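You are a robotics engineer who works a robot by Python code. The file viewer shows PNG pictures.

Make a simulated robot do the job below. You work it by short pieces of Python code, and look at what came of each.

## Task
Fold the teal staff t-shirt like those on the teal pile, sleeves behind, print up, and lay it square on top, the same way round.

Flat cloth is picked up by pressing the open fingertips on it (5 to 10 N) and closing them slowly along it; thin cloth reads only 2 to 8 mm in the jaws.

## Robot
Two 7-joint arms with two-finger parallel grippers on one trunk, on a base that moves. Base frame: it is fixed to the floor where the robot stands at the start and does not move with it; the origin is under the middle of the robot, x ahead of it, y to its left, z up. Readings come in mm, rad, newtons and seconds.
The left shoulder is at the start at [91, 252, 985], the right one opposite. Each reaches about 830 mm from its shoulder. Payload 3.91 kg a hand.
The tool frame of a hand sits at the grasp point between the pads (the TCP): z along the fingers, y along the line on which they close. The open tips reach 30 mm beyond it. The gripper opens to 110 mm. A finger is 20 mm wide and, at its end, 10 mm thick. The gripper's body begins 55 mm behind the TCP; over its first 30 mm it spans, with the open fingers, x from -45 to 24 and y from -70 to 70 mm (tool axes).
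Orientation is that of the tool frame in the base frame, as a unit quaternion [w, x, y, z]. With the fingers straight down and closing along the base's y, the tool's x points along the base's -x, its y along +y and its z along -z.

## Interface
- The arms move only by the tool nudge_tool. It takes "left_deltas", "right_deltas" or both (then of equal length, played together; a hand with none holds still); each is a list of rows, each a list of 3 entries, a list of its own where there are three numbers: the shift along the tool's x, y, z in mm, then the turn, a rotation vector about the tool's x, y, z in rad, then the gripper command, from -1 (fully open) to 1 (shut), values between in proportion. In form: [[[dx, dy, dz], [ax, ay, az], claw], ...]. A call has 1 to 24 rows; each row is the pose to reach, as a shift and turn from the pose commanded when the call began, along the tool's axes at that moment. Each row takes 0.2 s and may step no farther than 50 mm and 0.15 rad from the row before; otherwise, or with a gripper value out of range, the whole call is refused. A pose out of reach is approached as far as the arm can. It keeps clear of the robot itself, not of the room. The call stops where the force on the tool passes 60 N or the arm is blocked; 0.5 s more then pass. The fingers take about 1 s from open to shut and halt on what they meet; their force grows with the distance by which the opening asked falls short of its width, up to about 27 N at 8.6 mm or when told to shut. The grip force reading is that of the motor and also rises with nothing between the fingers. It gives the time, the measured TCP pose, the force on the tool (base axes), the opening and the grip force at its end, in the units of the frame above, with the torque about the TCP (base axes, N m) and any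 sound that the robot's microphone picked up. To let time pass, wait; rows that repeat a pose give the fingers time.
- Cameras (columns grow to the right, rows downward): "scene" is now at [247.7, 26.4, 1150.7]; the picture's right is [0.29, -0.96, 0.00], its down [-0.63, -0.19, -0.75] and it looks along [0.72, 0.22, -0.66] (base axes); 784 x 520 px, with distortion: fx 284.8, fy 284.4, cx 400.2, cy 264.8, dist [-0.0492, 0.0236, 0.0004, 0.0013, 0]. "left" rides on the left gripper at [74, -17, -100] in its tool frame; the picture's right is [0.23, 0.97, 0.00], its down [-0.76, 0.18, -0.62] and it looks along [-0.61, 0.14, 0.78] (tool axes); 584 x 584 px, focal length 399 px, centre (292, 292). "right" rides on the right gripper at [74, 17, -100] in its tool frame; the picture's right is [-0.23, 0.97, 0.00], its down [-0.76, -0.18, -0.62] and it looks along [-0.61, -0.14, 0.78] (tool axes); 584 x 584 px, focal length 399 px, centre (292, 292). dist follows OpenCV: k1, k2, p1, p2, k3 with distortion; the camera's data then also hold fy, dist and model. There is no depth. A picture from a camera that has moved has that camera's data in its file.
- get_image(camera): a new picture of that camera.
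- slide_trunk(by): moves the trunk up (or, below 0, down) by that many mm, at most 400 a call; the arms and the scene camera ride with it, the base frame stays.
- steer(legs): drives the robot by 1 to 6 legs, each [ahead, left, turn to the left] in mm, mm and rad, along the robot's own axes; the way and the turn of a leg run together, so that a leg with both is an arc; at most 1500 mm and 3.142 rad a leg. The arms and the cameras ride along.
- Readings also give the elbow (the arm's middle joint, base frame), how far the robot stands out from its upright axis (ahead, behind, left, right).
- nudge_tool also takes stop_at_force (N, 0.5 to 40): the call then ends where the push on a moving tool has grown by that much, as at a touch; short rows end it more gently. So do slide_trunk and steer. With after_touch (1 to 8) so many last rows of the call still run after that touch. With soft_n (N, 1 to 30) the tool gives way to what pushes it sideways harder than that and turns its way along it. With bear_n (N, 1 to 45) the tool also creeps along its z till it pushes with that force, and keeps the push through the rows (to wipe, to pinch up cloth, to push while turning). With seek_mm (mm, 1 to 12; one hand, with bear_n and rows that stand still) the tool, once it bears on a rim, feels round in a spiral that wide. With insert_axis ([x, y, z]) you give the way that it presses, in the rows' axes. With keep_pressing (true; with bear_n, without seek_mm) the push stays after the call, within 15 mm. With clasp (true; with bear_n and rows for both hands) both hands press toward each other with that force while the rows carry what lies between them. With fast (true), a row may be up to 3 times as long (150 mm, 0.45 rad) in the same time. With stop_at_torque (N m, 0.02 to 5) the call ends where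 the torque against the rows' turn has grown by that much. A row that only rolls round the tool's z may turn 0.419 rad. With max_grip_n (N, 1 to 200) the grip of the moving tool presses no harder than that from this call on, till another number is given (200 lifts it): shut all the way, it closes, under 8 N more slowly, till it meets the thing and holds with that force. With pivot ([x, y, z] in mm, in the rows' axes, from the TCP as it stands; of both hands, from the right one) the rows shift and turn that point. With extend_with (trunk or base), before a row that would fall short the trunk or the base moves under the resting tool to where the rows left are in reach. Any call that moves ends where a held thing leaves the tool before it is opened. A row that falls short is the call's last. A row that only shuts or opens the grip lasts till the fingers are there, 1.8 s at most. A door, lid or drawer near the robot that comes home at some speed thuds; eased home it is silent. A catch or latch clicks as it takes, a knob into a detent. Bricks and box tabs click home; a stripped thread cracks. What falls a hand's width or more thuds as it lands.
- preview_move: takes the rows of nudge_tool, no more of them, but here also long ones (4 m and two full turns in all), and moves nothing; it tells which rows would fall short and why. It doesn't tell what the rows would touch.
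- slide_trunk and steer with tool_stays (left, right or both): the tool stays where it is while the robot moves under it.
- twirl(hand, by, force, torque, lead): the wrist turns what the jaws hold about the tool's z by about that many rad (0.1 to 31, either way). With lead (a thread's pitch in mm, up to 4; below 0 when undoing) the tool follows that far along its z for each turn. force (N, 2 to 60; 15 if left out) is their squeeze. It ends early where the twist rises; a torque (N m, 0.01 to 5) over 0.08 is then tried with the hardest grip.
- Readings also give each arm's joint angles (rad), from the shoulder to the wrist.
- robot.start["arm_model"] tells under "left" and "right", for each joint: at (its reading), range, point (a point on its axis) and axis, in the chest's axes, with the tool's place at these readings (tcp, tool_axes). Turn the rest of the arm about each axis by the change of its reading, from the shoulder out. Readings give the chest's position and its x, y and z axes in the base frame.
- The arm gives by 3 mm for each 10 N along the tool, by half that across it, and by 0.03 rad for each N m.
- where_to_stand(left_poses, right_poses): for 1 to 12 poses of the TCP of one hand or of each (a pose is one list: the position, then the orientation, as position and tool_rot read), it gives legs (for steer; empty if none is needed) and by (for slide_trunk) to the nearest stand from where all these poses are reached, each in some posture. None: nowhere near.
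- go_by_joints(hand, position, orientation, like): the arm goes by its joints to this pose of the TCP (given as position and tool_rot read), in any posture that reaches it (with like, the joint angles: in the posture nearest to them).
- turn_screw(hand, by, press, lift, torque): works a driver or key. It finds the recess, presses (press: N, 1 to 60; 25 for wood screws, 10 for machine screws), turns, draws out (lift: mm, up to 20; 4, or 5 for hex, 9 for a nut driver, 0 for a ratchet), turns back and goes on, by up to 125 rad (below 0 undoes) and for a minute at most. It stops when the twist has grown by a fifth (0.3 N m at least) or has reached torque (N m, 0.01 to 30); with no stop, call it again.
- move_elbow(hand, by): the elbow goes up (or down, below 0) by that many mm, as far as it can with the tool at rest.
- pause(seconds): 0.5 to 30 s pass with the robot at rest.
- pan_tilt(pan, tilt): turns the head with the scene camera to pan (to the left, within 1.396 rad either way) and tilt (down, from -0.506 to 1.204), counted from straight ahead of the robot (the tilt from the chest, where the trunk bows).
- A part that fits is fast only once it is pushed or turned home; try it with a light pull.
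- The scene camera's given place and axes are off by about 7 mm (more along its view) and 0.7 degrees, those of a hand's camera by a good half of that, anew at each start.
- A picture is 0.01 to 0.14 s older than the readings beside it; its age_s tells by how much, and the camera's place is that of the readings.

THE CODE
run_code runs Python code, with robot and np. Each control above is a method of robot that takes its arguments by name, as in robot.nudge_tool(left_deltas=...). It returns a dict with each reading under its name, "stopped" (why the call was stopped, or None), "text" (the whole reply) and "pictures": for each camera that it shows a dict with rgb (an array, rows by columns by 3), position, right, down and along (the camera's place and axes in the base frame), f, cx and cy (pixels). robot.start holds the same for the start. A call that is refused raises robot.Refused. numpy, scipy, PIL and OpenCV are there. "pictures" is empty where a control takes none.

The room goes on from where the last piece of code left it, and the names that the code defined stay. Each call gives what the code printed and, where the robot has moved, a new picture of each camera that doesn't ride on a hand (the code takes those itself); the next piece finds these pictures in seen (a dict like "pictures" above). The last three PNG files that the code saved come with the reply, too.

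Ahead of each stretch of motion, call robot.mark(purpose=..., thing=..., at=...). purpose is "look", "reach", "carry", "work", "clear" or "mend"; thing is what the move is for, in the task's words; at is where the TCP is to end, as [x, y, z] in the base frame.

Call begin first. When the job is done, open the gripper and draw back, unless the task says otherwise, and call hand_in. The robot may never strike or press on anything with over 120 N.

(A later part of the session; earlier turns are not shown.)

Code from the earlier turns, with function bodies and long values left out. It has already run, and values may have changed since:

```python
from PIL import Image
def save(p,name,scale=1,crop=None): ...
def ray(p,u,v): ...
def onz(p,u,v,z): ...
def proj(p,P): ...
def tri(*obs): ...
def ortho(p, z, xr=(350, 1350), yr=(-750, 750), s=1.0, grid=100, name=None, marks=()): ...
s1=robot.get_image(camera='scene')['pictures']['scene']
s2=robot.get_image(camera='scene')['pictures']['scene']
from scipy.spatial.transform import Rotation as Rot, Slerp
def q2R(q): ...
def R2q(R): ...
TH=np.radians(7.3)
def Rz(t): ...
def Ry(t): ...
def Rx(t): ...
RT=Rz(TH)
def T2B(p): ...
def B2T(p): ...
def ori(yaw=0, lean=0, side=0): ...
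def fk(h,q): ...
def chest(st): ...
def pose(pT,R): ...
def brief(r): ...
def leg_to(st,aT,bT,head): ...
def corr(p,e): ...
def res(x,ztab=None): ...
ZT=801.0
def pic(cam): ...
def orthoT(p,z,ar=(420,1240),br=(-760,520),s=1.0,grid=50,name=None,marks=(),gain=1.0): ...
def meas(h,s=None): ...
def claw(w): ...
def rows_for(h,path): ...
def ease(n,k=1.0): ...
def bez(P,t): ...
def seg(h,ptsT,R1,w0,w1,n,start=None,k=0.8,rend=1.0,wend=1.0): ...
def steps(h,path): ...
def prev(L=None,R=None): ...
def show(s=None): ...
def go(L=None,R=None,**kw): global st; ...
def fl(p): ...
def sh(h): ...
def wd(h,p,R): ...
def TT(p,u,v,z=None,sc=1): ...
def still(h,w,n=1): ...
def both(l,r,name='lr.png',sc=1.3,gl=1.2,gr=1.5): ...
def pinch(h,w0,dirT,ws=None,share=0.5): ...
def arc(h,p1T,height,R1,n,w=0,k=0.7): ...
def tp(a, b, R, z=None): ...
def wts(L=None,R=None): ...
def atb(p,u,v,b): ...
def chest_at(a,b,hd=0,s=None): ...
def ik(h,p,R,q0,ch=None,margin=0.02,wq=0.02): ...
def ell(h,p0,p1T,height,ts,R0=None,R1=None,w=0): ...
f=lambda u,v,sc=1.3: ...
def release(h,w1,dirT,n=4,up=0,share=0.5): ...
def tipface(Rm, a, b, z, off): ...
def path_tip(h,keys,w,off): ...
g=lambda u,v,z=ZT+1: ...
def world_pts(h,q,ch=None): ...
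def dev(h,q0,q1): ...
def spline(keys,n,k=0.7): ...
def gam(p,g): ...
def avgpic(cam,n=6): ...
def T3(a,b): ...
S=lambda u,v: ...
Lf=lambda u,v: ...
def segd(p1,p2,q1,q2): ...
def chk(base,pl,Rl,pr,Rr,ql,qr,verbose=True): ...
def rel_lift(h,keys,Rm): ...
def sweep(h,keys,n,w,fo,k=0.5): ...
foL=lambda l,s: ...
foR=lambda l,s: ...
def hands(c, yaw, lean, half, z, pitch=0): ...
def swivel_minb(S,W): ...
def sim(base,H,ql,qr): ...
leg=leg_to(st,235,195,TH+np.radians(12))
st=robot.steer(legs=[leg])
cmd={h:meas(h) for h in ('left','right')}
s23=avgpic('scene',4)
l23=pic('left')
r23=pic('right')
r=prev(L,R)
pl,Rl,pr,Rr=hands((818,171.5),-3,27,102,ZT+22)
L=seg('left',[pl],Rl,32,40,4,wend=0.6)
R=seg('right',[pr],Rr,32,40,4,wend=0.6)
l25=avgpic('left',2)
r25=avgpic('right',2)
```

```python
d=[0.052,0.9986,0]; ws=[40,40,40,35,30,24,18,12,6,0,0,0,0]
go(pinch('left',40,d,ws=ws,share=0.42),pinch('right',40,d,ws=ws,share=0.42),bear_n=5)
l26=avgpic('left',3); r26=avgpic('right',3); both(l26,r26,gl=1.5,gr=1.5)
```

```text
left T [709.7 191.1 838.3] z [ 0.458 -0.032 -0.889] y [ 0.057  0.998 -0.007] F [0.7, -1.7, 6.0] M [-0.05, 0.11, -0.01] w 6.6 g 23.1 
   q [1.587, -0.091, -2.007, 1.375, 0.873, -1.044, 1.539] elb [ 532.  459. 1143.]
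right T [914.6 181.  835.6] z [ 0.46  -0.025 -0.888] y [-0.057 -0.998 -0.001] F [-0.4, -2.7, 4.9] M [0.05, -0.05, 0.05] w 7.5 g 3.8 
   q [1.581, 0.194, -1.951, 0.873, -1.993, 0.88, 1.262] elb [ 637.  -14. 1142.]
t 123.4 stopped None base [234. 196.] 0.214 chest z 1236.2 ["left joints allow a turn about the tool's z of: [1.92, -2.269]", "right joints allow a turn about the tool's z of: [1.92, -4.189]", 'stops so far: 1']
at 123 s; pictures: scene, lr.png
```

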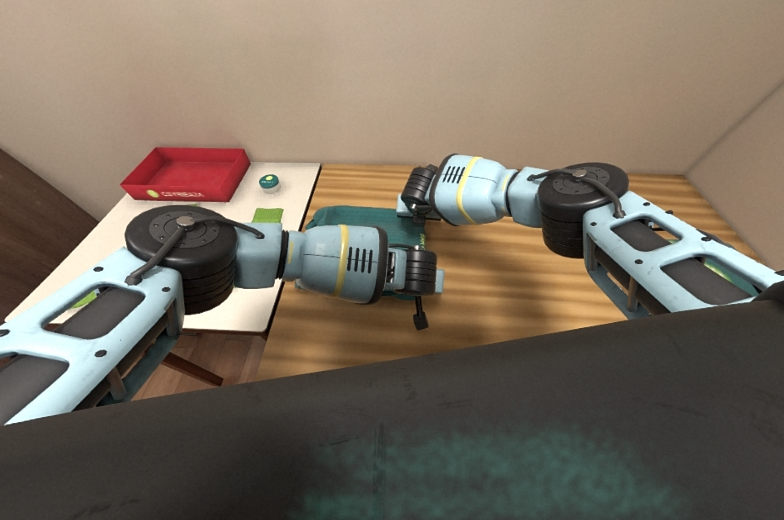

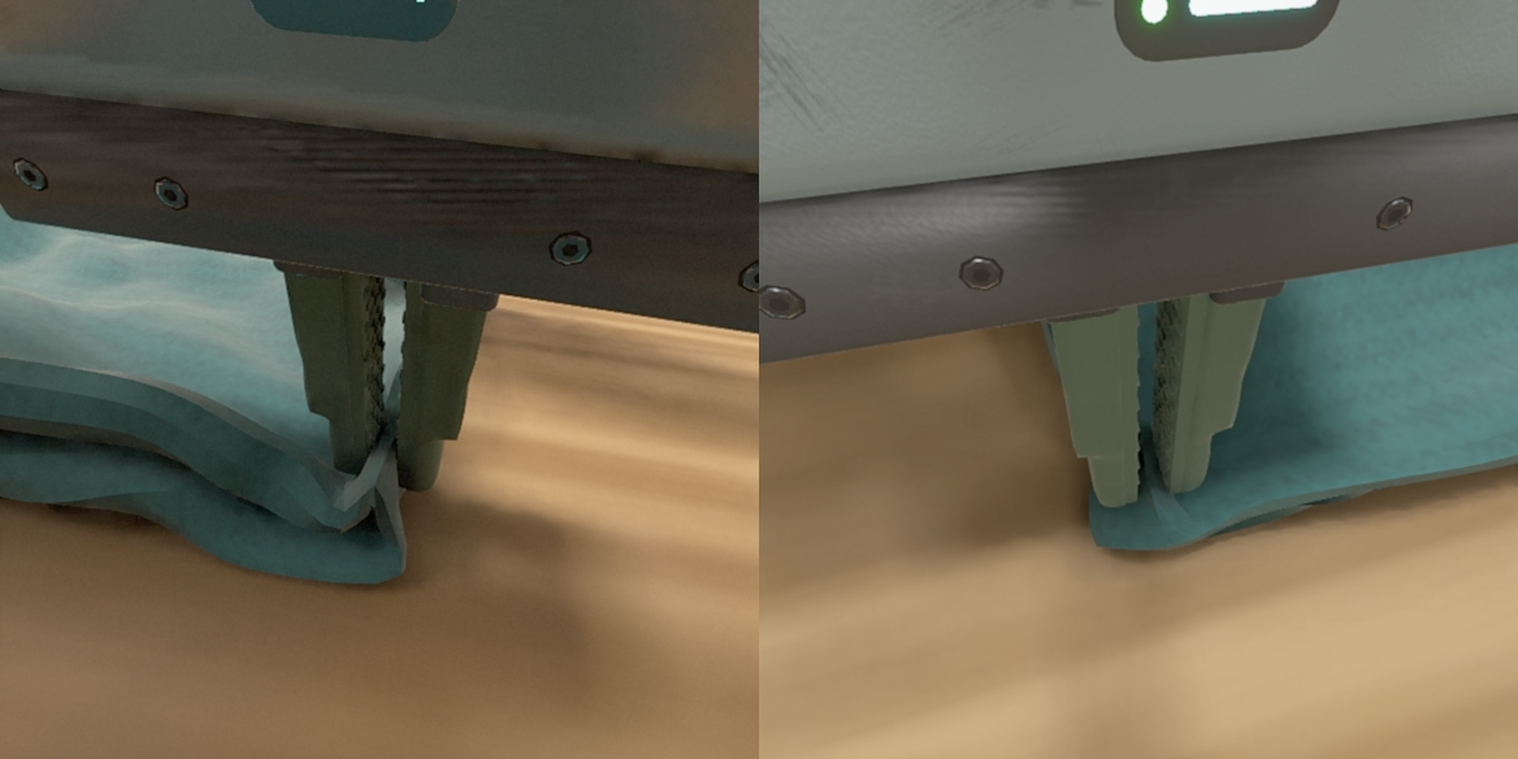

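```python
r26=avgpic('right',5)
save(gam(r26,1.7)[::-1,::-1][290:450,220:420],'z.png',6)
x=robot.preview_move(right_deltas=[[[0,0,-2],[0,0,0],1]]); print(x['text'], list(x.keys()))
```

```text
every row is in reach ['stopped', 'text', 'every row is in reach', 'pictures']
at 123 s; pictures: scene, z.png
```

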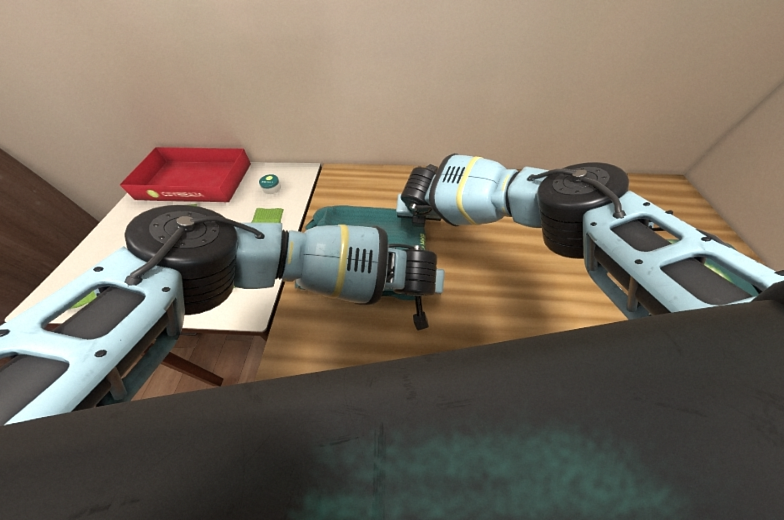

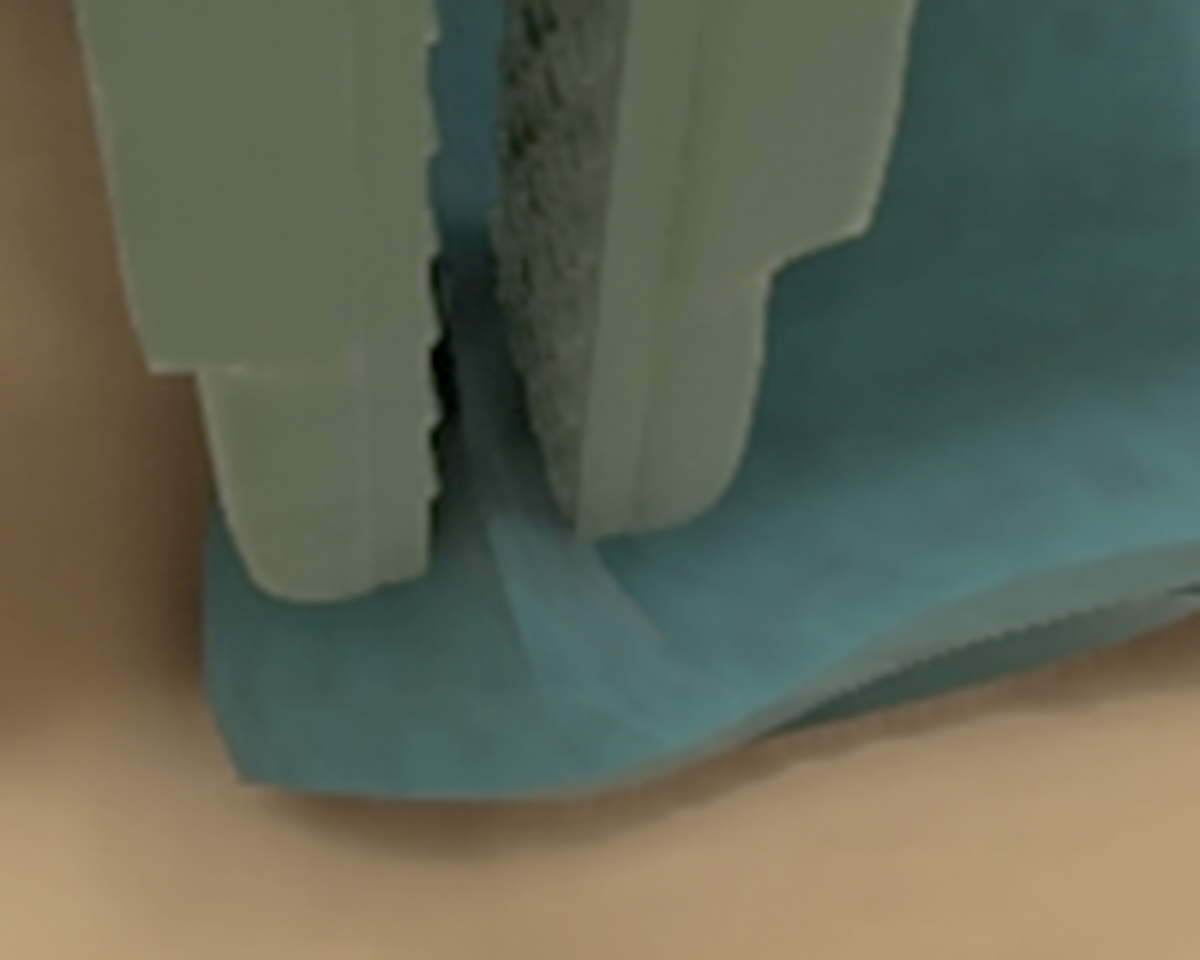

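```python
robot.mark(purpose='carry',thing='folded teal t-shirt to the teal pile',at=fl([855,-380,900]))
def up(h,ds): return [(cmd[h][0]+T2B(d),cmd[h][1],0) for d in ds]
ds=[(0,0,0.5),(0,0,1.5),(0,0,1.5)]
go(up('left',ds),up('right',ds))
if st['right_grip_force']>12 and st['right_gripper_width']>1.5:
    cmd={h:meas(h) for h in ('left','right')}
    ds=[(0,0,4),(0,1,13),(0,4,28),(0,9,46),(0,14,62),(0,17,70)]
    go(up('left',ds),up('right',ds))
l27=avgpic('left',2); r27=avgpic('right',2); both(l27,r27,gl=1.5,gr=1.5)
```

```text
left T [709.5 190.9 838.5] z [ 0.458 -0.03  -0.889] y [ 0.057  0.998 -0.005] F [1.7, -1.7, 4.2] M [0.01, 0.1, 0.01] w 6.6 g 22.9 
   q [1.588, -0.091, -2.007, 1.379, 0.873, -1.045, 1.541] elb [ 532.  459. 1143.]
right T [915.  180.8 835.9] z [ 0.458 -0.024 -0.888] y [-0.055 -0.998 -0.001] F [-1.2, -2.2, 3.8] M [0.06, -0.04, 0.06] w 7.5 g 3.5 
   q [1.581, 0.195, -1.95, 0.874, -1.991, 0.88, 1.258] elb [ 637.  -14. 1142.]
t 124.1 stopped None base [234. 196.] 0.214 chest z 1236.2 ["left joints allow a turn about the tool's z of: [2.094, -2.269]", "right joints allow a turn about the tool's z of: [1.92, -4.189]", 'stops so far: 1']
at 124 s; pictures: scene, lr.png
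```

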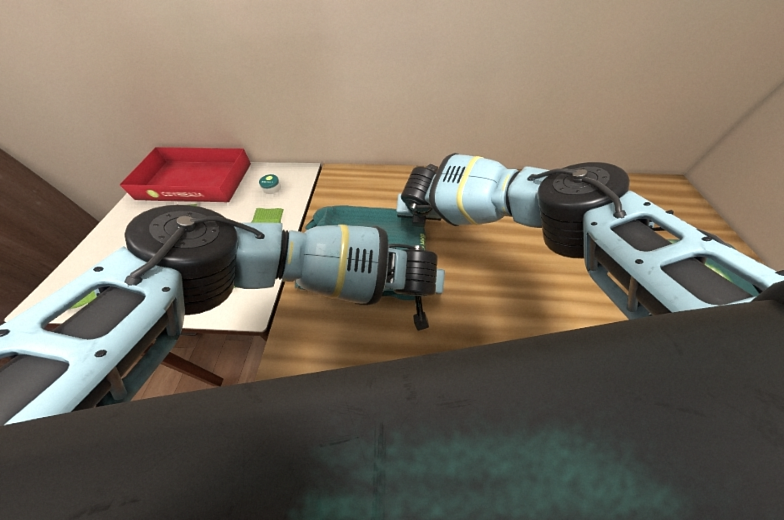

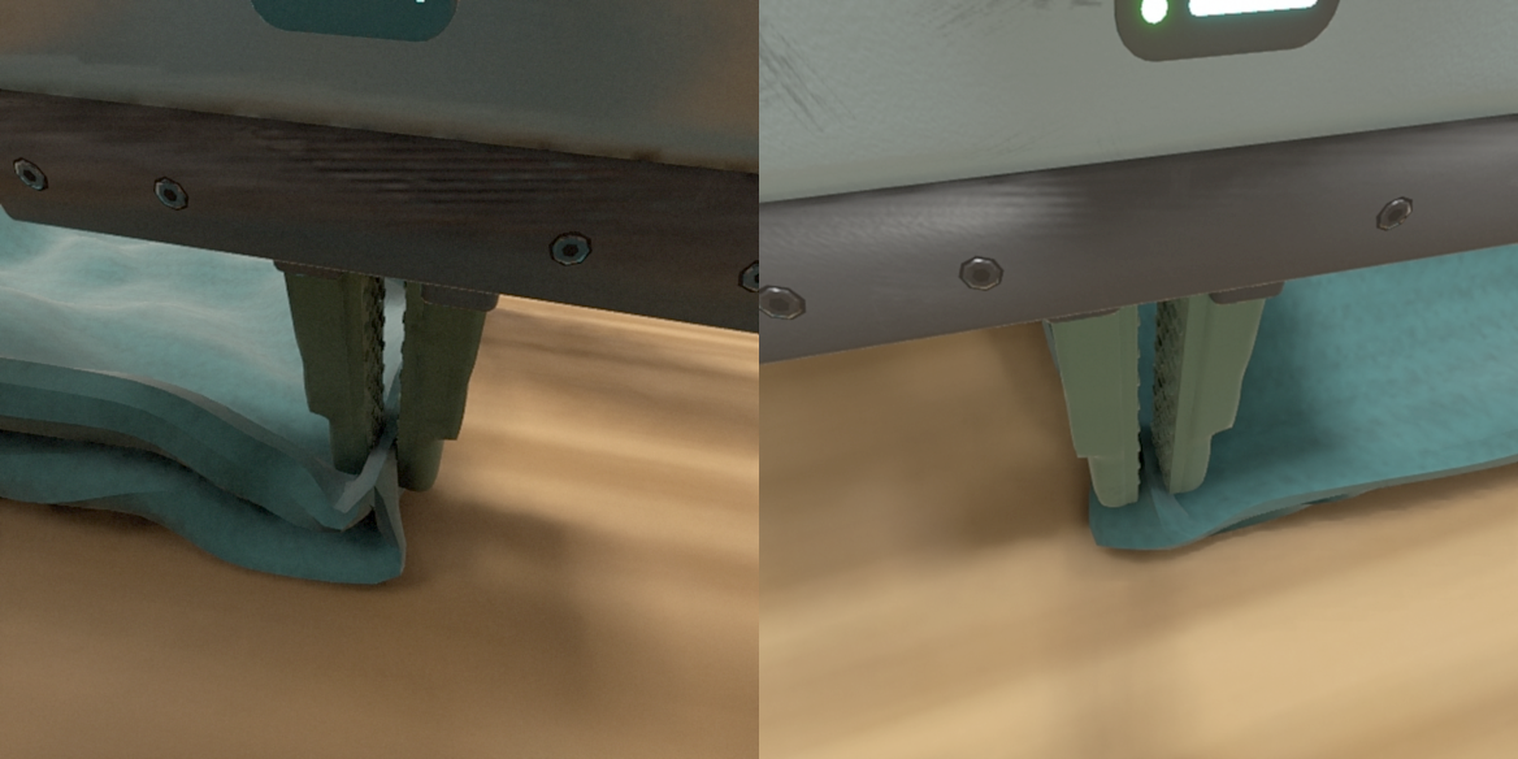

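```python
ds=[(0,0,1.5),(0,0,2.5),(0,0,2.5)]
go(up('left',ds),up('right',ds))
l27=avgpic('left',2); r27=avgpic('right',2); both(l27,r27,gl=1.5,gr=1.5)
```

```text
left T [710.2 191.7 838.9] z [ 0.456 -0.028 -0.889] y [ 0.056  0.998 -0.003] F [1.4, -0.1, 2.4] M [-0.02, 0.08, -0.02] w 6.6 g 22.3 
   q [1.588, -0.089, -2.005, 1.379, 0.876, -1.049, 1.538] elb [ 533.  459. 1144.]
right T [914.5 181.6 837.4] z [ 0.457 -0.022 -0.889] y [-0.055 -0.999 -0.003] F [-0.8, -0.9, 1.6] M [0.12, -0.02, 0.08] w 2.7 g 22.7 
   q [1.585, 0.197, -1.95, 0.883, -1.991, 0.883, 1.262] elb [ 638.  -15. 1144.]
t 125.8 stopped None base [234. 196.] 0.214 chest z 1236.4 ["left joints allow a turn about the tool's z of: [2.094, -2.269]", "right joints allow a turn about the tool's z of: [1.92, -4.189]", 'stops so far: 1']
at 126 s; pictures: scene, lr.png
```

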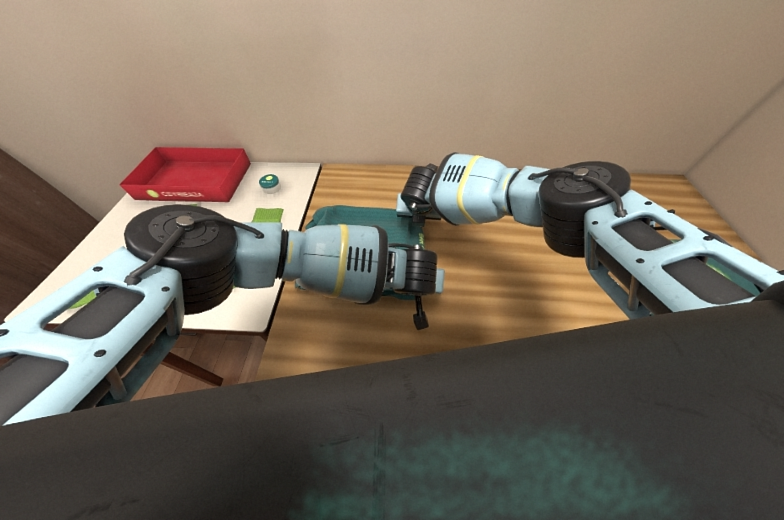

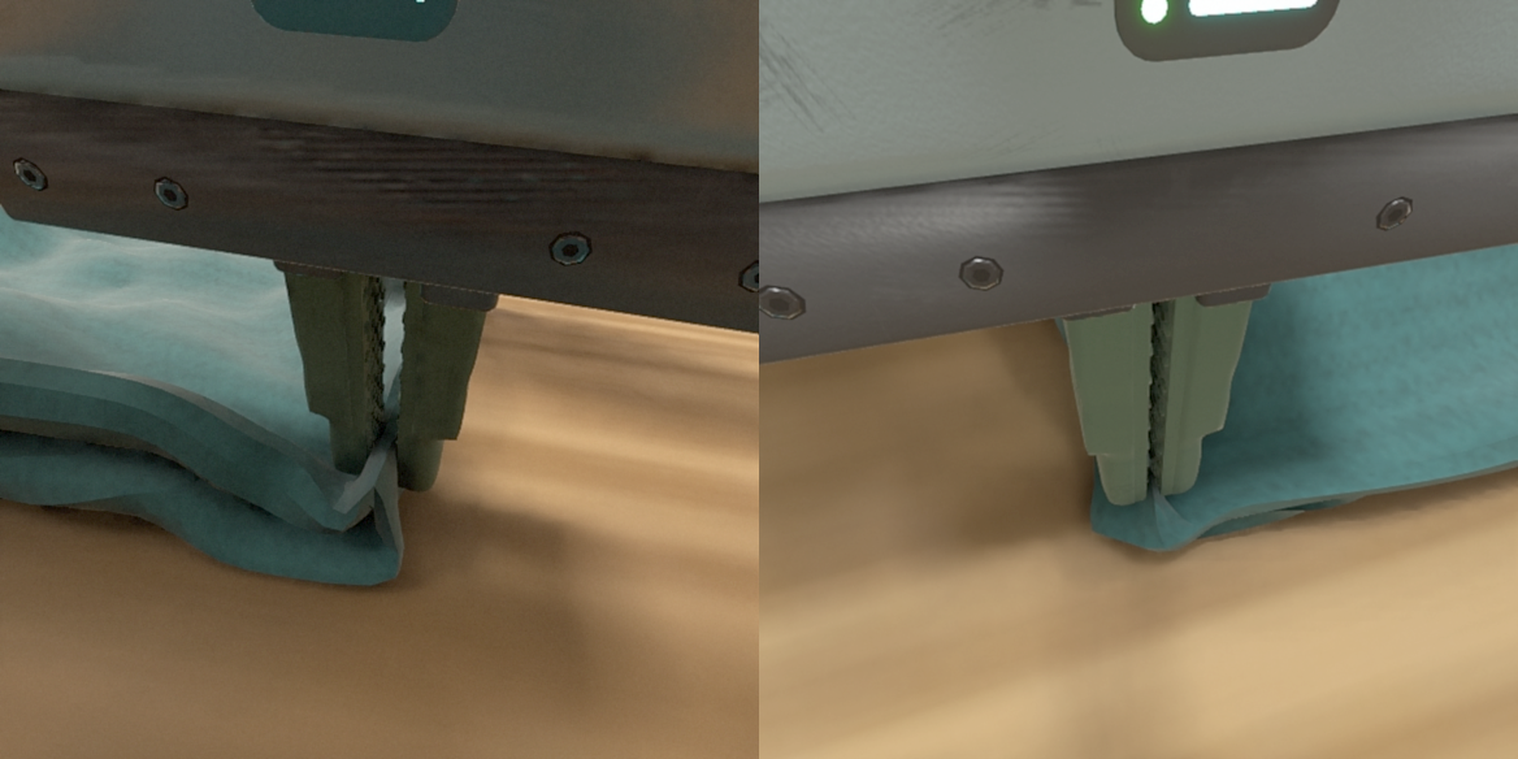

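```python
cmd={h:meas(h) for h in ('left','right')}
def tip(h,P=None):
    p,R_=P or cmd[h]; return B2T(p+30*R_[:,2])
C0=(tip('left')+tip('right'))/2; dv=tip('right')-tip('left'); Y0=np.degrees(np.arctan2(dv[1],dv[0]))
print(C0,Y0,np.linalg.norm(dv),dv)
G0={h:(B2T(cmd[h][0])-C0,RT.T@cmd[h][1]) for h in cmd}
def rigid(a,b,z,yaw,pitch=0):
    u=Rz(np.radians(yaw))@np.array([1.,0,0])
    Q=Rot.from_rotvec(u*np.radians(pitch)).as_matrix()@Rz(np.radians(yaw-Y0))
    return [(T2B(np.array([a,b,z])+Q@G0[h][0]),RT@Q@G0[h][1],0) for h in ('left','right')]
def rpath(keys,n,k=0.7):
    P=[rigid(*v) for v in spline(keys,n,k)]; return [p[0] for p in P],[p[1] for p in P]
L,R=rpath([(*C0,Y0),(C0[0],C0[1]+10,C0[2]+60,Y0),(C0[0],C0[1]+32,C0[2]+130,Y0)],7)
r=prev(L,R)
if 'short' not in r['text']:
    go(L,R); l28=avgpic('left',2); r28=avgpic('right',2); both(l28,r28,gl=1.5,gr=1.5)
```

```text
[826.0469 185.8847 811.4701] -2.7921485558208703 204.53116234558934 [204.2829  -9.963   -1.4971]
L (np.float64(26.4), 0.0)
R (np.float64(26.4), 0.0)
every row is in reach
left T [710.3 223.9 968. ] z [ 0.457 -0.021 -0.889] y [0.049 0.999 0.002] F [1.3, 0.5, -0.9] M [-0.02, 0.08, -0.01] w 6.6 g 22.2 
   q [1.836, 0.065, -1.866, 1.66, 1.061, -1.204, 1.497] elb [ 539.  511. 1226.]
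right T [915.1 214.  966. ] z [ 0.457 -0.024 -0.889] y [-0.055 -0.998 -0.001] F [-0.4, -0.7, -1.4] M [0.1, -0.01, 0.05] w 2.4 g 22.6 
   q [1.799, 0.225, -1.866, 1.059, -1.908, 1.11, 1.258] elb [ 651.  -21. 1214.]
t 127.8 stopped None base [234. 196.] 0.214 chest z 1235.6 ["left joints allow a turn about the tool's z of: [4.712, -2.443]", "right joints allow a turn about the tool's z of: [1.745, -4.189]", 'stops so far: 1']
at 128 s; pictures: scene, lr.png
```

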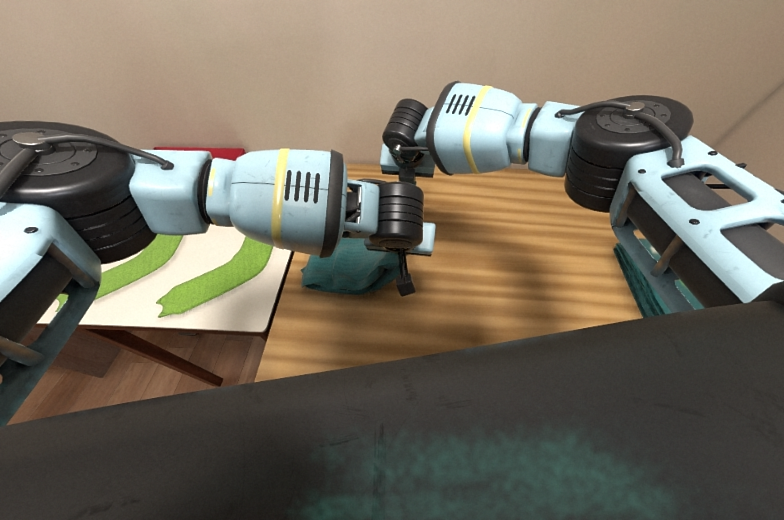

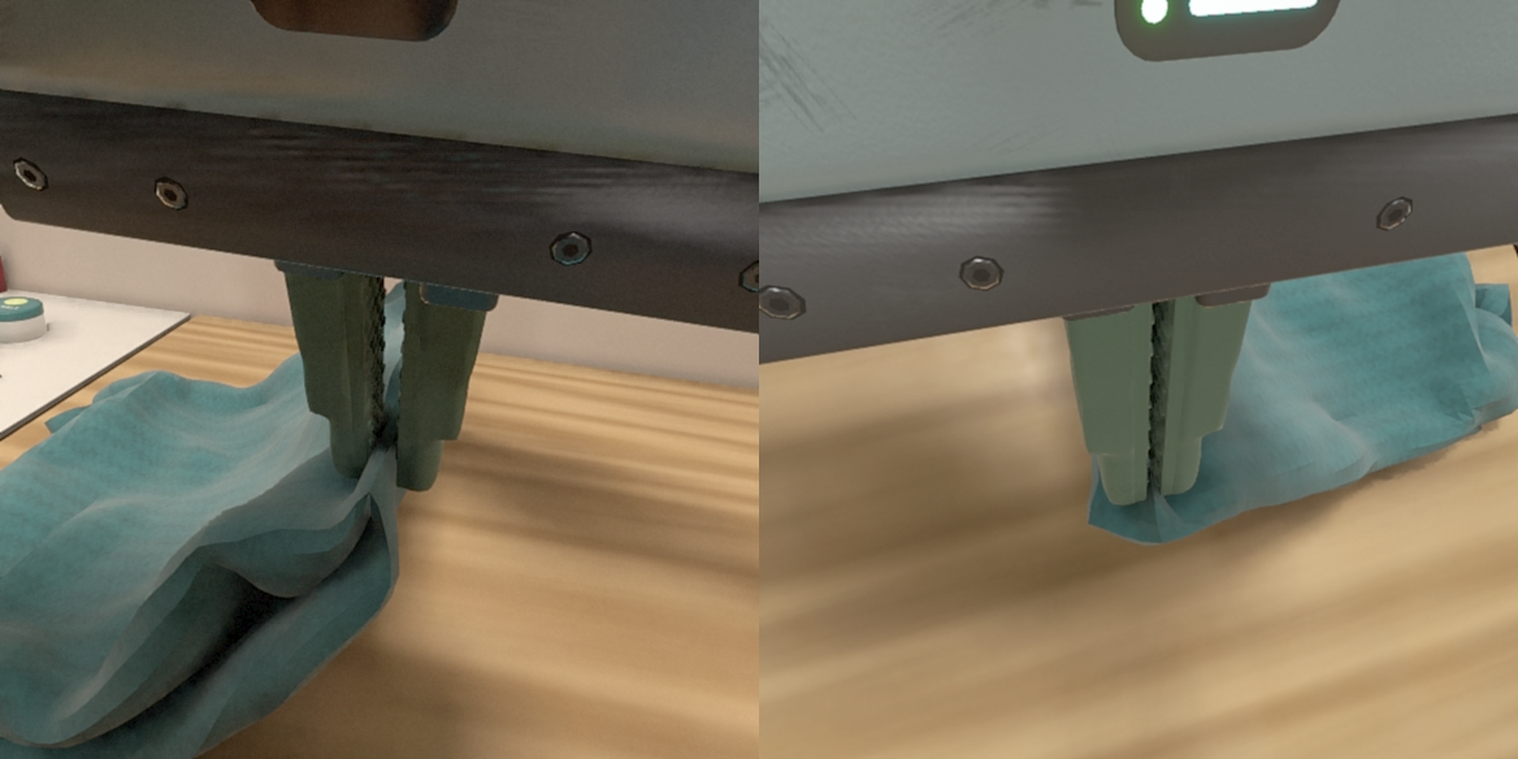

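```python
def Hof(a,b,z,yaw,pitch=0):
    (pl,Rl,_),(pr,Rr,_)=rigid(a,b,z,yaw,pitch); return B2T(pl),Rl,B2T(pr),Rr
def baseT(s=None):
    s=s or st; x,y,h=s['robot x, y, heading']; p=B2T([x,y,0]); return (p[0],p[1],np.degrees(h-TH))
def carried(c,yaw,Bfrom,Bto):
    d=Rz(np.radians(Bto[2]-Bfrom[2]))[:2,:2]@(np.array(c)-np.array(Bfrom[:2]))
    return np.array(Bto[:2])+d, yaw+Bto[2]-Bfrom[2]
P1=(120,-90,-20); P2=(345,-90,-20); B3=baseT()
c3,y3=carried((465,-483),-90.5,P1,B3); print(c3,y3)
ql=np.array(st['left_joint angles']); qr=np.array(st['right_joint angles'])
for base,H in [(B3,Hof(810,245,1080,-10)),(B3,Hof(790,190,1190,-28)),(B3,Hof(*c3,1226,y3)),(P1,Hof(465,-483,1226,-90.5)),(P1,Hof(560,-483,1160,-90.5)),(P1,Hof(670,-483,1050,-90.5)),(P2,Hof(670,-483,1050,-90.5)),(P2,Hof(855,-483,875,-90.5)),(P2,Hof(875,-483,875,-90.5))]:
    ql,qr=sim(tuple(round(v) for v in base),H,ql,qr)
c=(tip('left')+tip('right'))/2
L,R=rpath([(*c,Y0),(818,245,1040,-5),(805,245,1135,-13),(785,175,1200,-32),(*c3,1226,y3)],22)
r=prev(L,R)
```

```text
[735.6239  47.3517] -58.26213918603892
(234, 196, 12) L [ 2.1  0.3 -1.7  1.8  1.3 -1.3  1.3] 0 434 | R [ 2.   0.2 -1.8  1.1 -1.8  1.4  1.3] 0 576 elb [ 644.  -14. 1288.] minb -17 gap 171 head 275
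(234, 196, 12) L [ 2.1  0.3 -1.5  1.7  1.6 -1.4  0.8] 0 458 | R [ 2.2  0.4 -1.7  1.3 -1.7  1.6  1.6] 0 552 elb [ 627.  -70. 1350.] minb -71 gap 180 head 277
(234, 196, 12) L [ 2.1  0.  -1.3  1.5  1.7 -1.4  0.3] 0 513 | R [ 2.4  0.8 -1.8  1.7 -1.6  1.9  2. ] 0 470 elb [ 575. -210. 1364.] minb -211 gap 181 head 271
(120, -90, -20) L [ 2.1  0.  -1.3  1.5  1.7 -1.4  0.3] 0 514 | R [ 2.4  0.8 -1.8  1.7 -1.6  1.9  2. ] 0 469 elb [ 192. -616. 1363.] minb -625 gap 181 head 270
(120, -90, -20) L [ 2.   0.1 -1.4  1.3  1.7 -1.3  0. ] 0 544 | R [ 2.2  0.6 -1.8  1.4 -1.7  1.8  1.9] 0 534 elb [ 267. -580. 1337.] minb -588 gap 181 head 329
(120, -90, -20) L [ 1.8  0.  -1.4  0.9  1.7 -1.2 -0.4] 0 604 | R [ 1.9  0.2 -1.9  0.7 -1.7  1.5  1.7] 0 626 elb [ 362. -483. 1261.] minb -487 gap 181 head 340
(345, -90, -20) L [ 1.8  0.1 -1.5  1.7  1.4 -1.2  0.4] 0 467 | R [ 2.1  0.9 -1.9  1.9 -1.8  1.7  2.2] 0 410 elb [ 409. -644. 1287.] minb -649 gap 181 head 262
(345, -90, -20) L [ 1.5  0.  -1.5  0.9  1.4 -1.  -0.4] 0 597 | R [ 1.7  0.3 -1.9  0.8 -1.9  1.3  1.9] 0 608 elb [ 567. -513. 1178.] minb -516 gap 181 head 347
(345, -90, -20) L [ 1.5 -0.  -1.5  0.8  1.5 -1.  -0.5] 0 611 | R [ 1.7  0.2 -1.9  0.6 -1.9  1.3  1.8] 0 627 elb [ 582. -482. 1168.] minb -484 gap 181 head 338
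L (np.float64(24.7), 0.09)
R (np.float64(33.9), 0.09)
every row is in reach
at 128 s; pictures: scene
```

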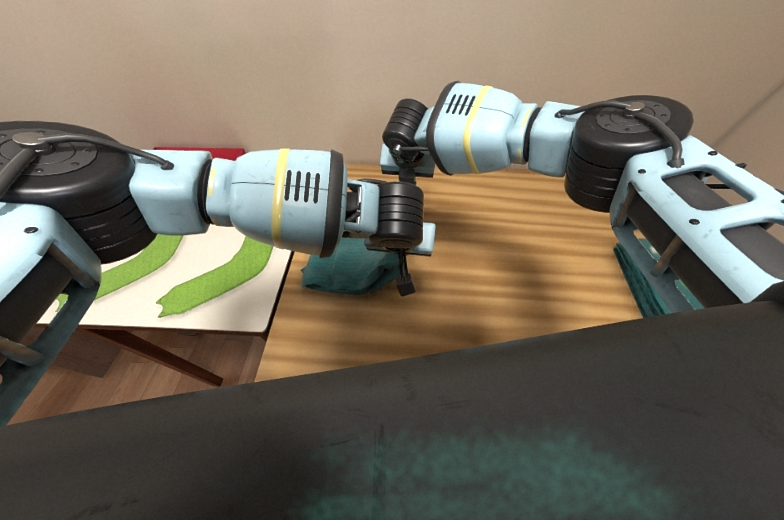

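```python
go(L,R)
l29=avgpic('left',2); r29=avgpic('right',2); both(l29,r29,gl=1.5,gr=1.5); s29=avgpic('scene',3)
save(gam(s29,1.4),'s.png',4,crop=(350,90,650,350))
```

```text
left T [ 676.4  145.6 1253.2] z [ 0.236 -0.388 -0.891] y [ 0.851  0.524 -0.003] F [0.0, 0.0, -0.2] M [0.02, 0.02, 0.05] w 6.3 g 21.9 
   q [2.138, 0.037, -1.374, 1.47, 1.758, -1.344, 0.269] elb [ 522.  497. 1343.]
right T [ 785.4  -27.9 1252. ] z [ 0.235 -0.391 -0.89 ] y [-0.854 -0.52   0.003] F [0.3, -0.3, -1.2] M [0.04, 0.04, 0.03] w 2.4 g 22.8 
   q [2.496, 0.759, -1.953, 1.676, -1.515, 1.854, 1.998] elb [ 566. -206. 1388.]
t 133.6 stopped None base [234. 196.] 0.214 chest z 1237.2 ["left joints allow a turn about the tool's z of: [3.142, -2.793]", "right joints allow a turn about the tool's z of: [1.047, -4.887]", 'stops so far: 1']
at 135 s; pictures: scene, lr.png, s.png
```

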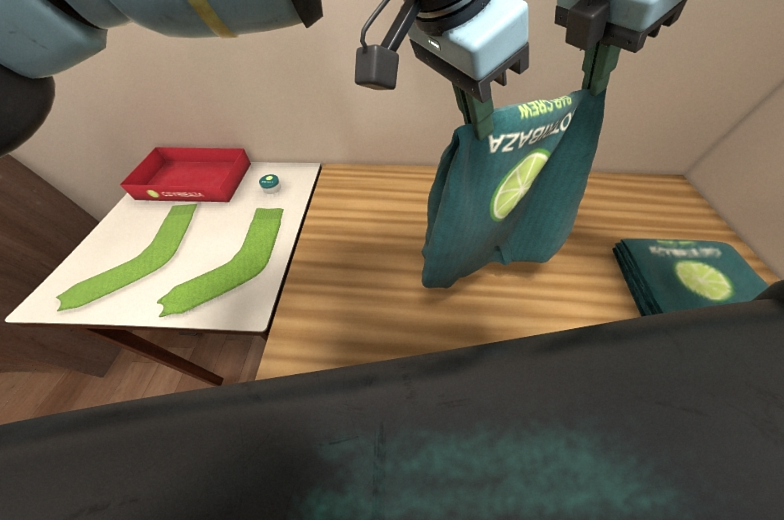

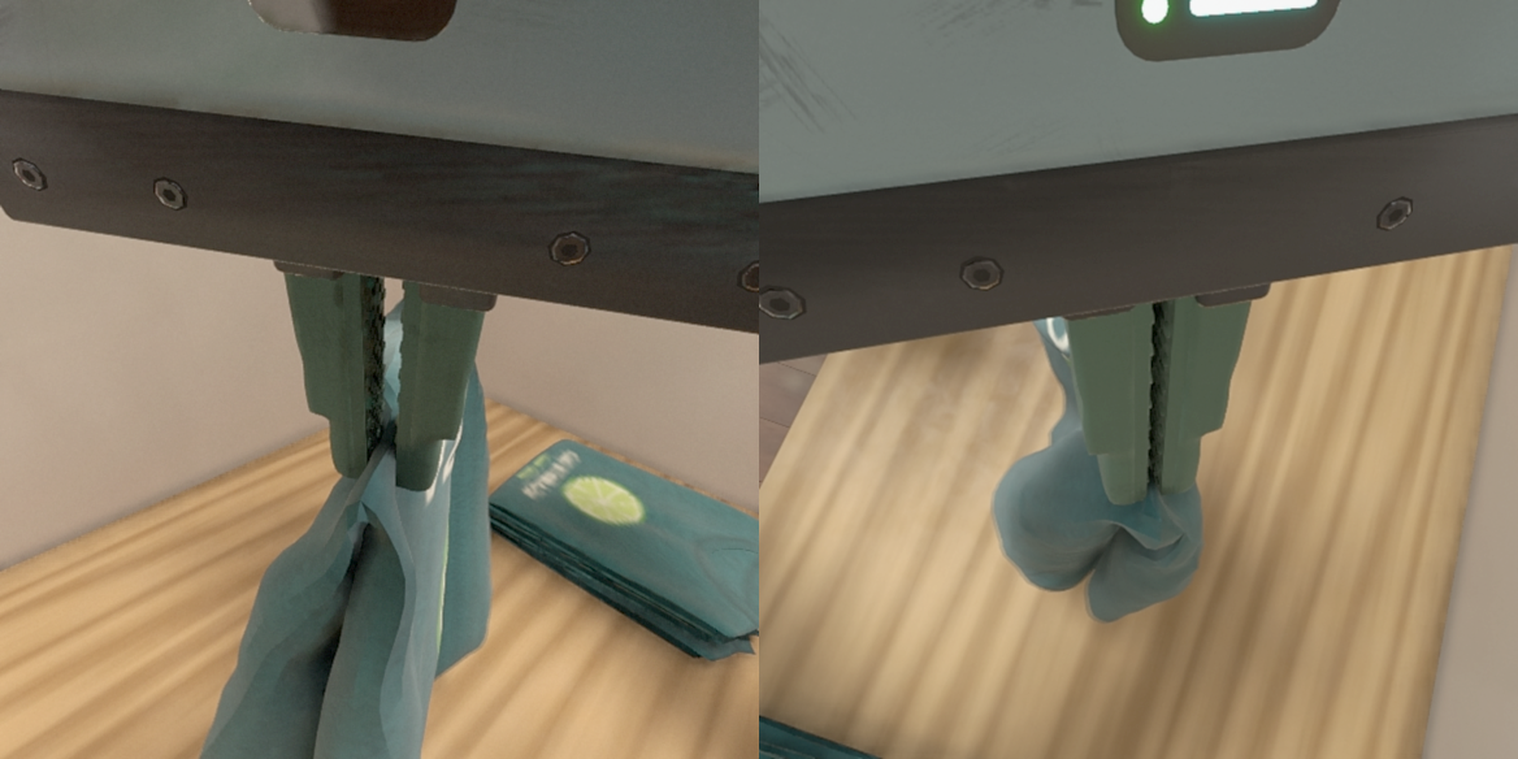

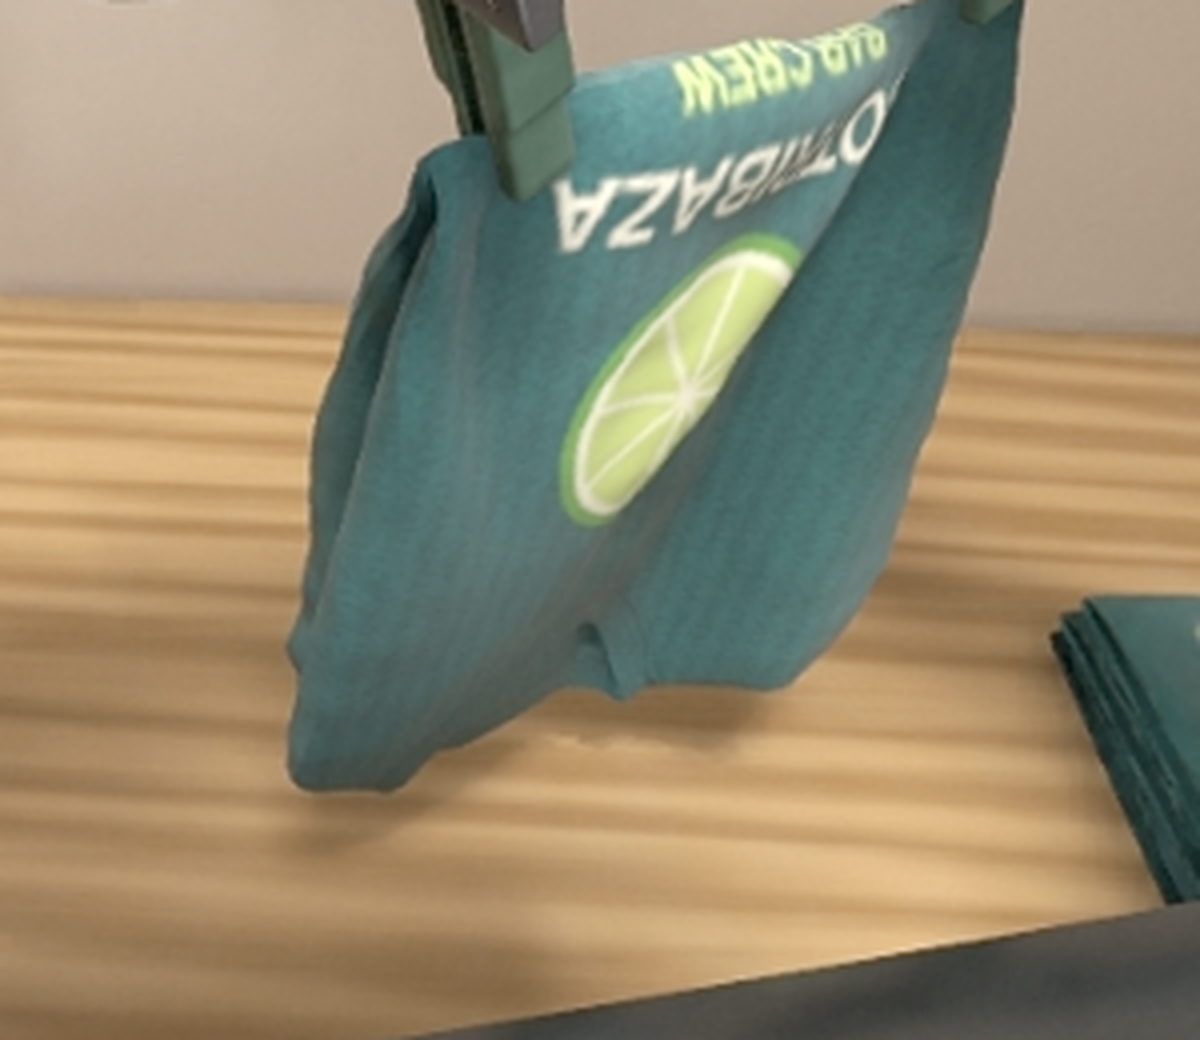

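```python
leg=leg_to(st,P1[0],P1[1],TH+np.radians(P1[2])); print(leg)
st=robot.steer(legs=[leg]); show()
cmd={h:meas(h) for h in ('left','right')}
print((tip('left')+tip('right'))/2,tip('right')-tip('left'))
l30=avgpic('left',2); r30=avgpic('right',2); both(l30,r30,gl=1.5,gr=1.5); s30=avgpic('scene',3)
save(gam(s30,1.4),'s.png',4,crop=(350,90,650,350))
```

```text
[-95.82593680157487, -296.70260616982154, -0.5626568150032798]
left T [ 471.4 -367.4 1253.4] z [-0.005 -0.456 -0.89 ] y [ 1.    -0.001 -0.006] F [0.2, 0.0, -0.3] M [0.03, 0.03, 0.04] w 6.0 g 21.3 
   q [2.138, 0.037, -1.374, 1.468, 1.758, -1.344, 0.269] elb [ 523.   13. 1344.]
right T [ 473.3 -571.4 1251.5] z [-0.006 -0.459 -0.888] y [-1.     0.006  0.003] F [0.3, -0.3, -1.1] M [0.06, 0.05, 0.01] w 2.4 g 22.3 
   q [2.496, 0.759, -1.953, 1.677, -1.515, 1.852, 2.0] elb [ 192. -608. 1387.]
t 138.3 stopped None base [121. -98.] -0.334 chest z 1237.1 ['stops so far: 1']
[ 472.2197 -483.1044 1225.7749] [   1.8883 -204.1082   -1.8414]
at 140 s; pictures: scene, lr.png, s.png
```

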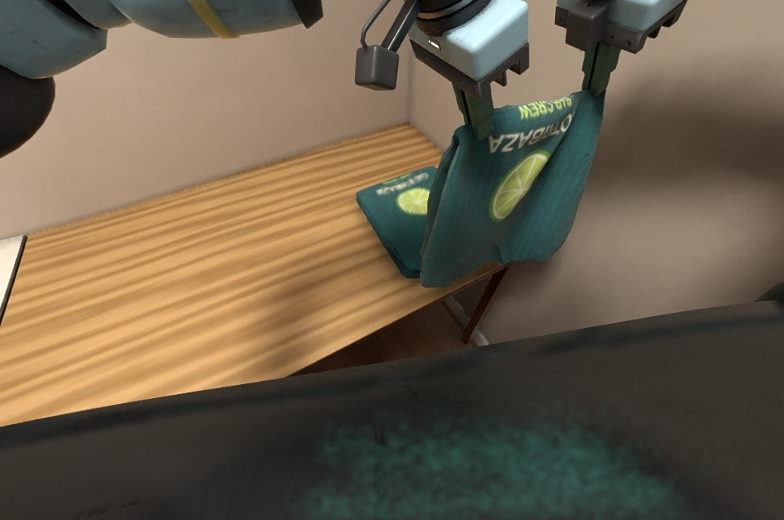

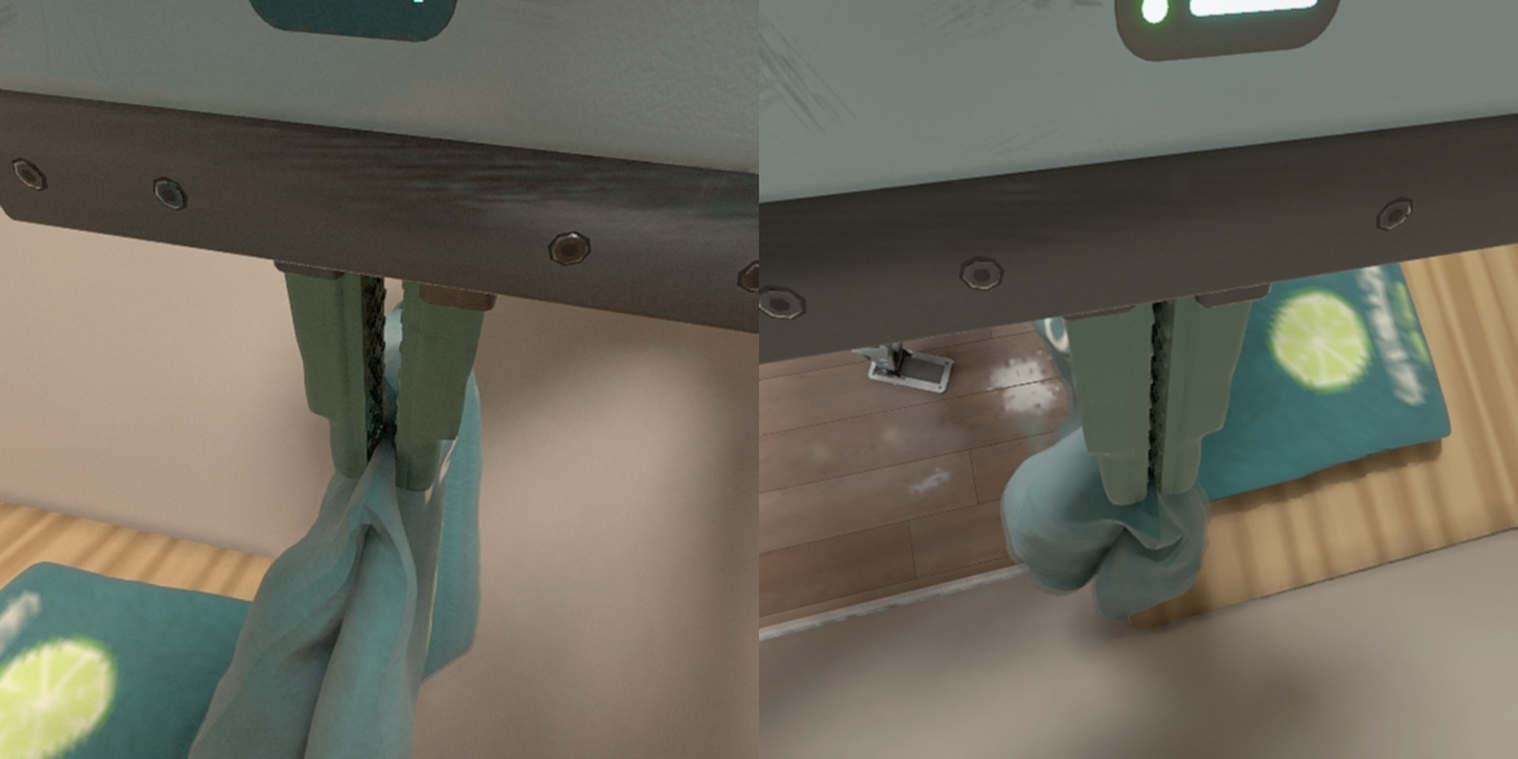

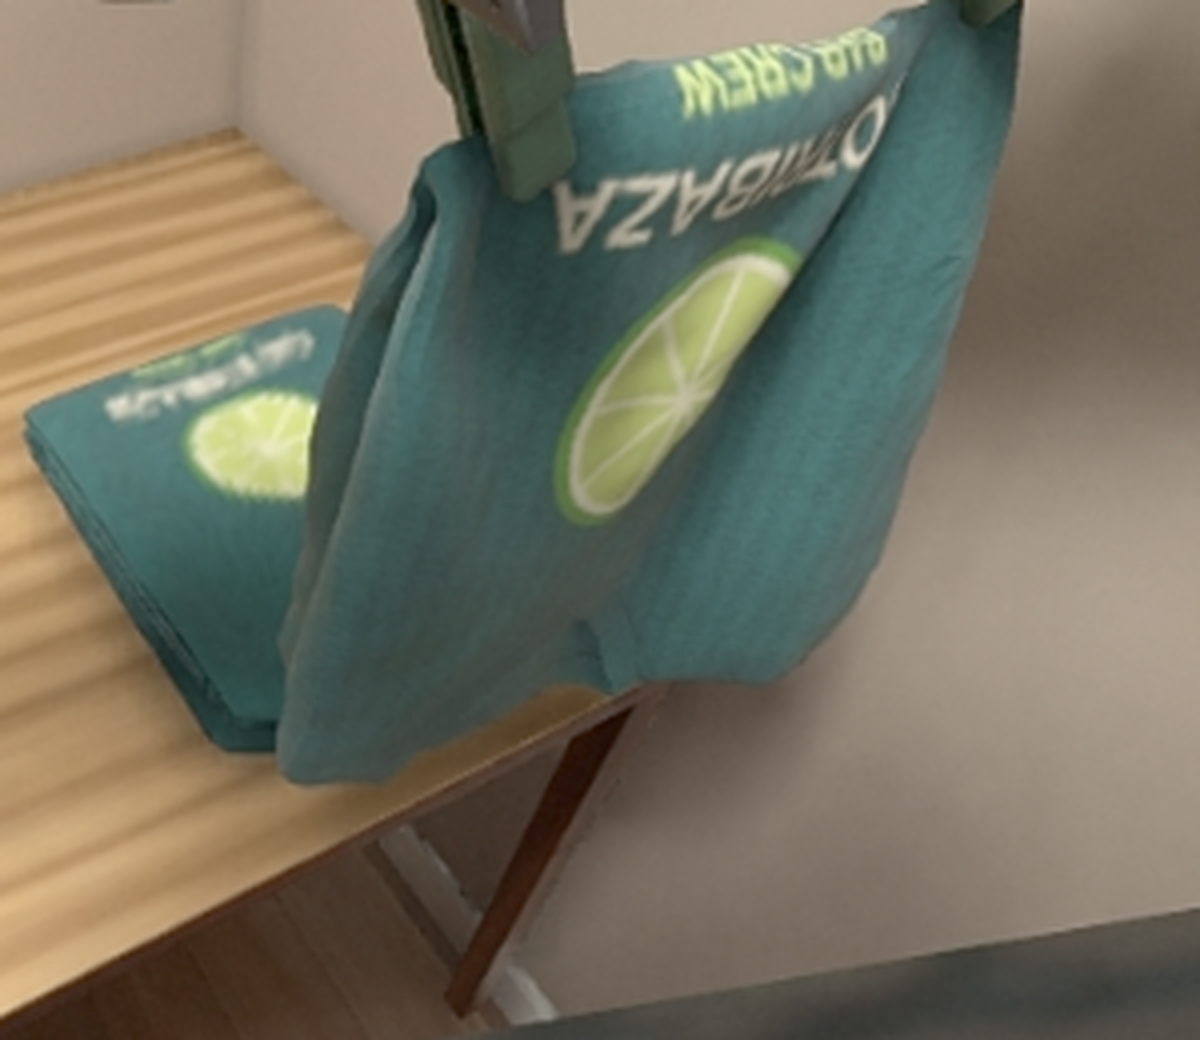

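```python
def ata(p,u,v,a):
    o,r=ray(p,u,v); o=B2T(o); r=B2T(r); return (o+r*(a-o[0])/r[0]).round()
Sx=lambda u,v:(s30,350+u/4,90+v/4)
for n,(u,v) in dict(topL=(425,160),botL=(285,780),botL2=(385,782),collarR=(620,690),botR=(775,682),sideR=(870,580),sideL=(315,430),lime=(685,400),neck=(580,625)).items():
    print(n,[ata(*Sx(u,v),a) for a in (440,470,500)])
Rr_=lambda u,v:(r30,*f(u-759,v)); Ll_=lambda u,v:(l30,*f(u,v))
print('farR',T3(Sx(335,305),Rr_(1450,433)),T3(Ll_(38,563),Rr_(1450,433)),TT(*Rr_(1450,433),z=846))
print('farL',TT(*Sx(25,415),z=845),'lime',T3(Sx(265,445),Rr_(1320,340)),'right edge',TT(*Rr_(1215,499),z=846),TT(*Rr_(1330,466),z=846),'far edge',TT(*Rr_(1403,262),z=846))
print('hang R cam',[ (z,TT(*Rr_(1003,510),z=z),TT(*Rr_(1060,592),z=z),TT(*Rr_(1110,620),z=z),TT(*Rr_(1208,520),z=z)) for z in (1100,1000)])
a=orthoT(r30,848,ar=(480,900),br=(-700,-320),s=2,grid=50,gain=1.3); b=orthoT(s30,848,ar=(480,900),br=(-700,-320),s=2,grid=50,gain=1.3)
Image.fromarray(np.hstack([a,b])).save('o.png')
```

```text
topL [array([ 440., -325., 1249.]), array([ 470., -351., 1228.]), array([ 500., -377., 1206.])]
botL [array([ 440., -306.,  970.]), array([ 470., -329.,  909.]), array([ 500., -352.,  847.])]
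botL2 [array([ 440., -367.,  920.]), array([ 470., -399.,  851.]), array([ 500., -431.,  783.])]
collarR [array([ 440., -530.,  889.]), array([ 470., -585.,  816.]), array([ 500., -640.,  743.])]
botR [array([ 440., -715.,  776.]), array([ 470., -796.,  686.]), array([ 500., -878.,  597.])]
sideR [array([ 440., -748.,  863.]), array([ 470., -835.,  786.]), array([ 500., -921.,  710.])]
sideL [array([ 440., -301., 1172.]), array([ 470., -323., 1140.]), array([ 500., -345., 1107.])]
lime [array([ 440., -473., 1116.]), array([ 470., -520., 1075.]), array([ 500., -567., 1035.])]
neck [array([ 440., -468.,  983.]), array([ 470., -514.,  923.]), array([ 500., -561.,  863.])]
farR (array([ 845.2, -607.2,   56.6]), [0.4, 0.4]) (array([ 857.4, -607.4,   46.2]), [3.9, 3.9]) [ 853.4 -607.9  846. ]
farL [ 857.2 -348.2  845. ] lime (array([ 736. , -480.2,   52. ]), [1.8, 1.8]) right edge [ 581.2 -621.2  846. ] [ 709.6 -614.2  846. ] far edge [ 864.1 -406.6  846. ]
hang R cam [(1100, array([ 412.9, -587.2, 1100. ]), array([ 433.7, -631.7, 1100. ]), array([ 455.1, -650. , 1100. ]), array([ 514.3, -614.3, 1100. ])), (1000, array([ 397.6, -587.3, 1000. ]), array([ 426. , -648.1, 1000. ]), array([ 455.2, -673. , 1000. ]), array([ 535.9, -624.3, 1000. ]))]
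at 140 s; pictures: o.png
```

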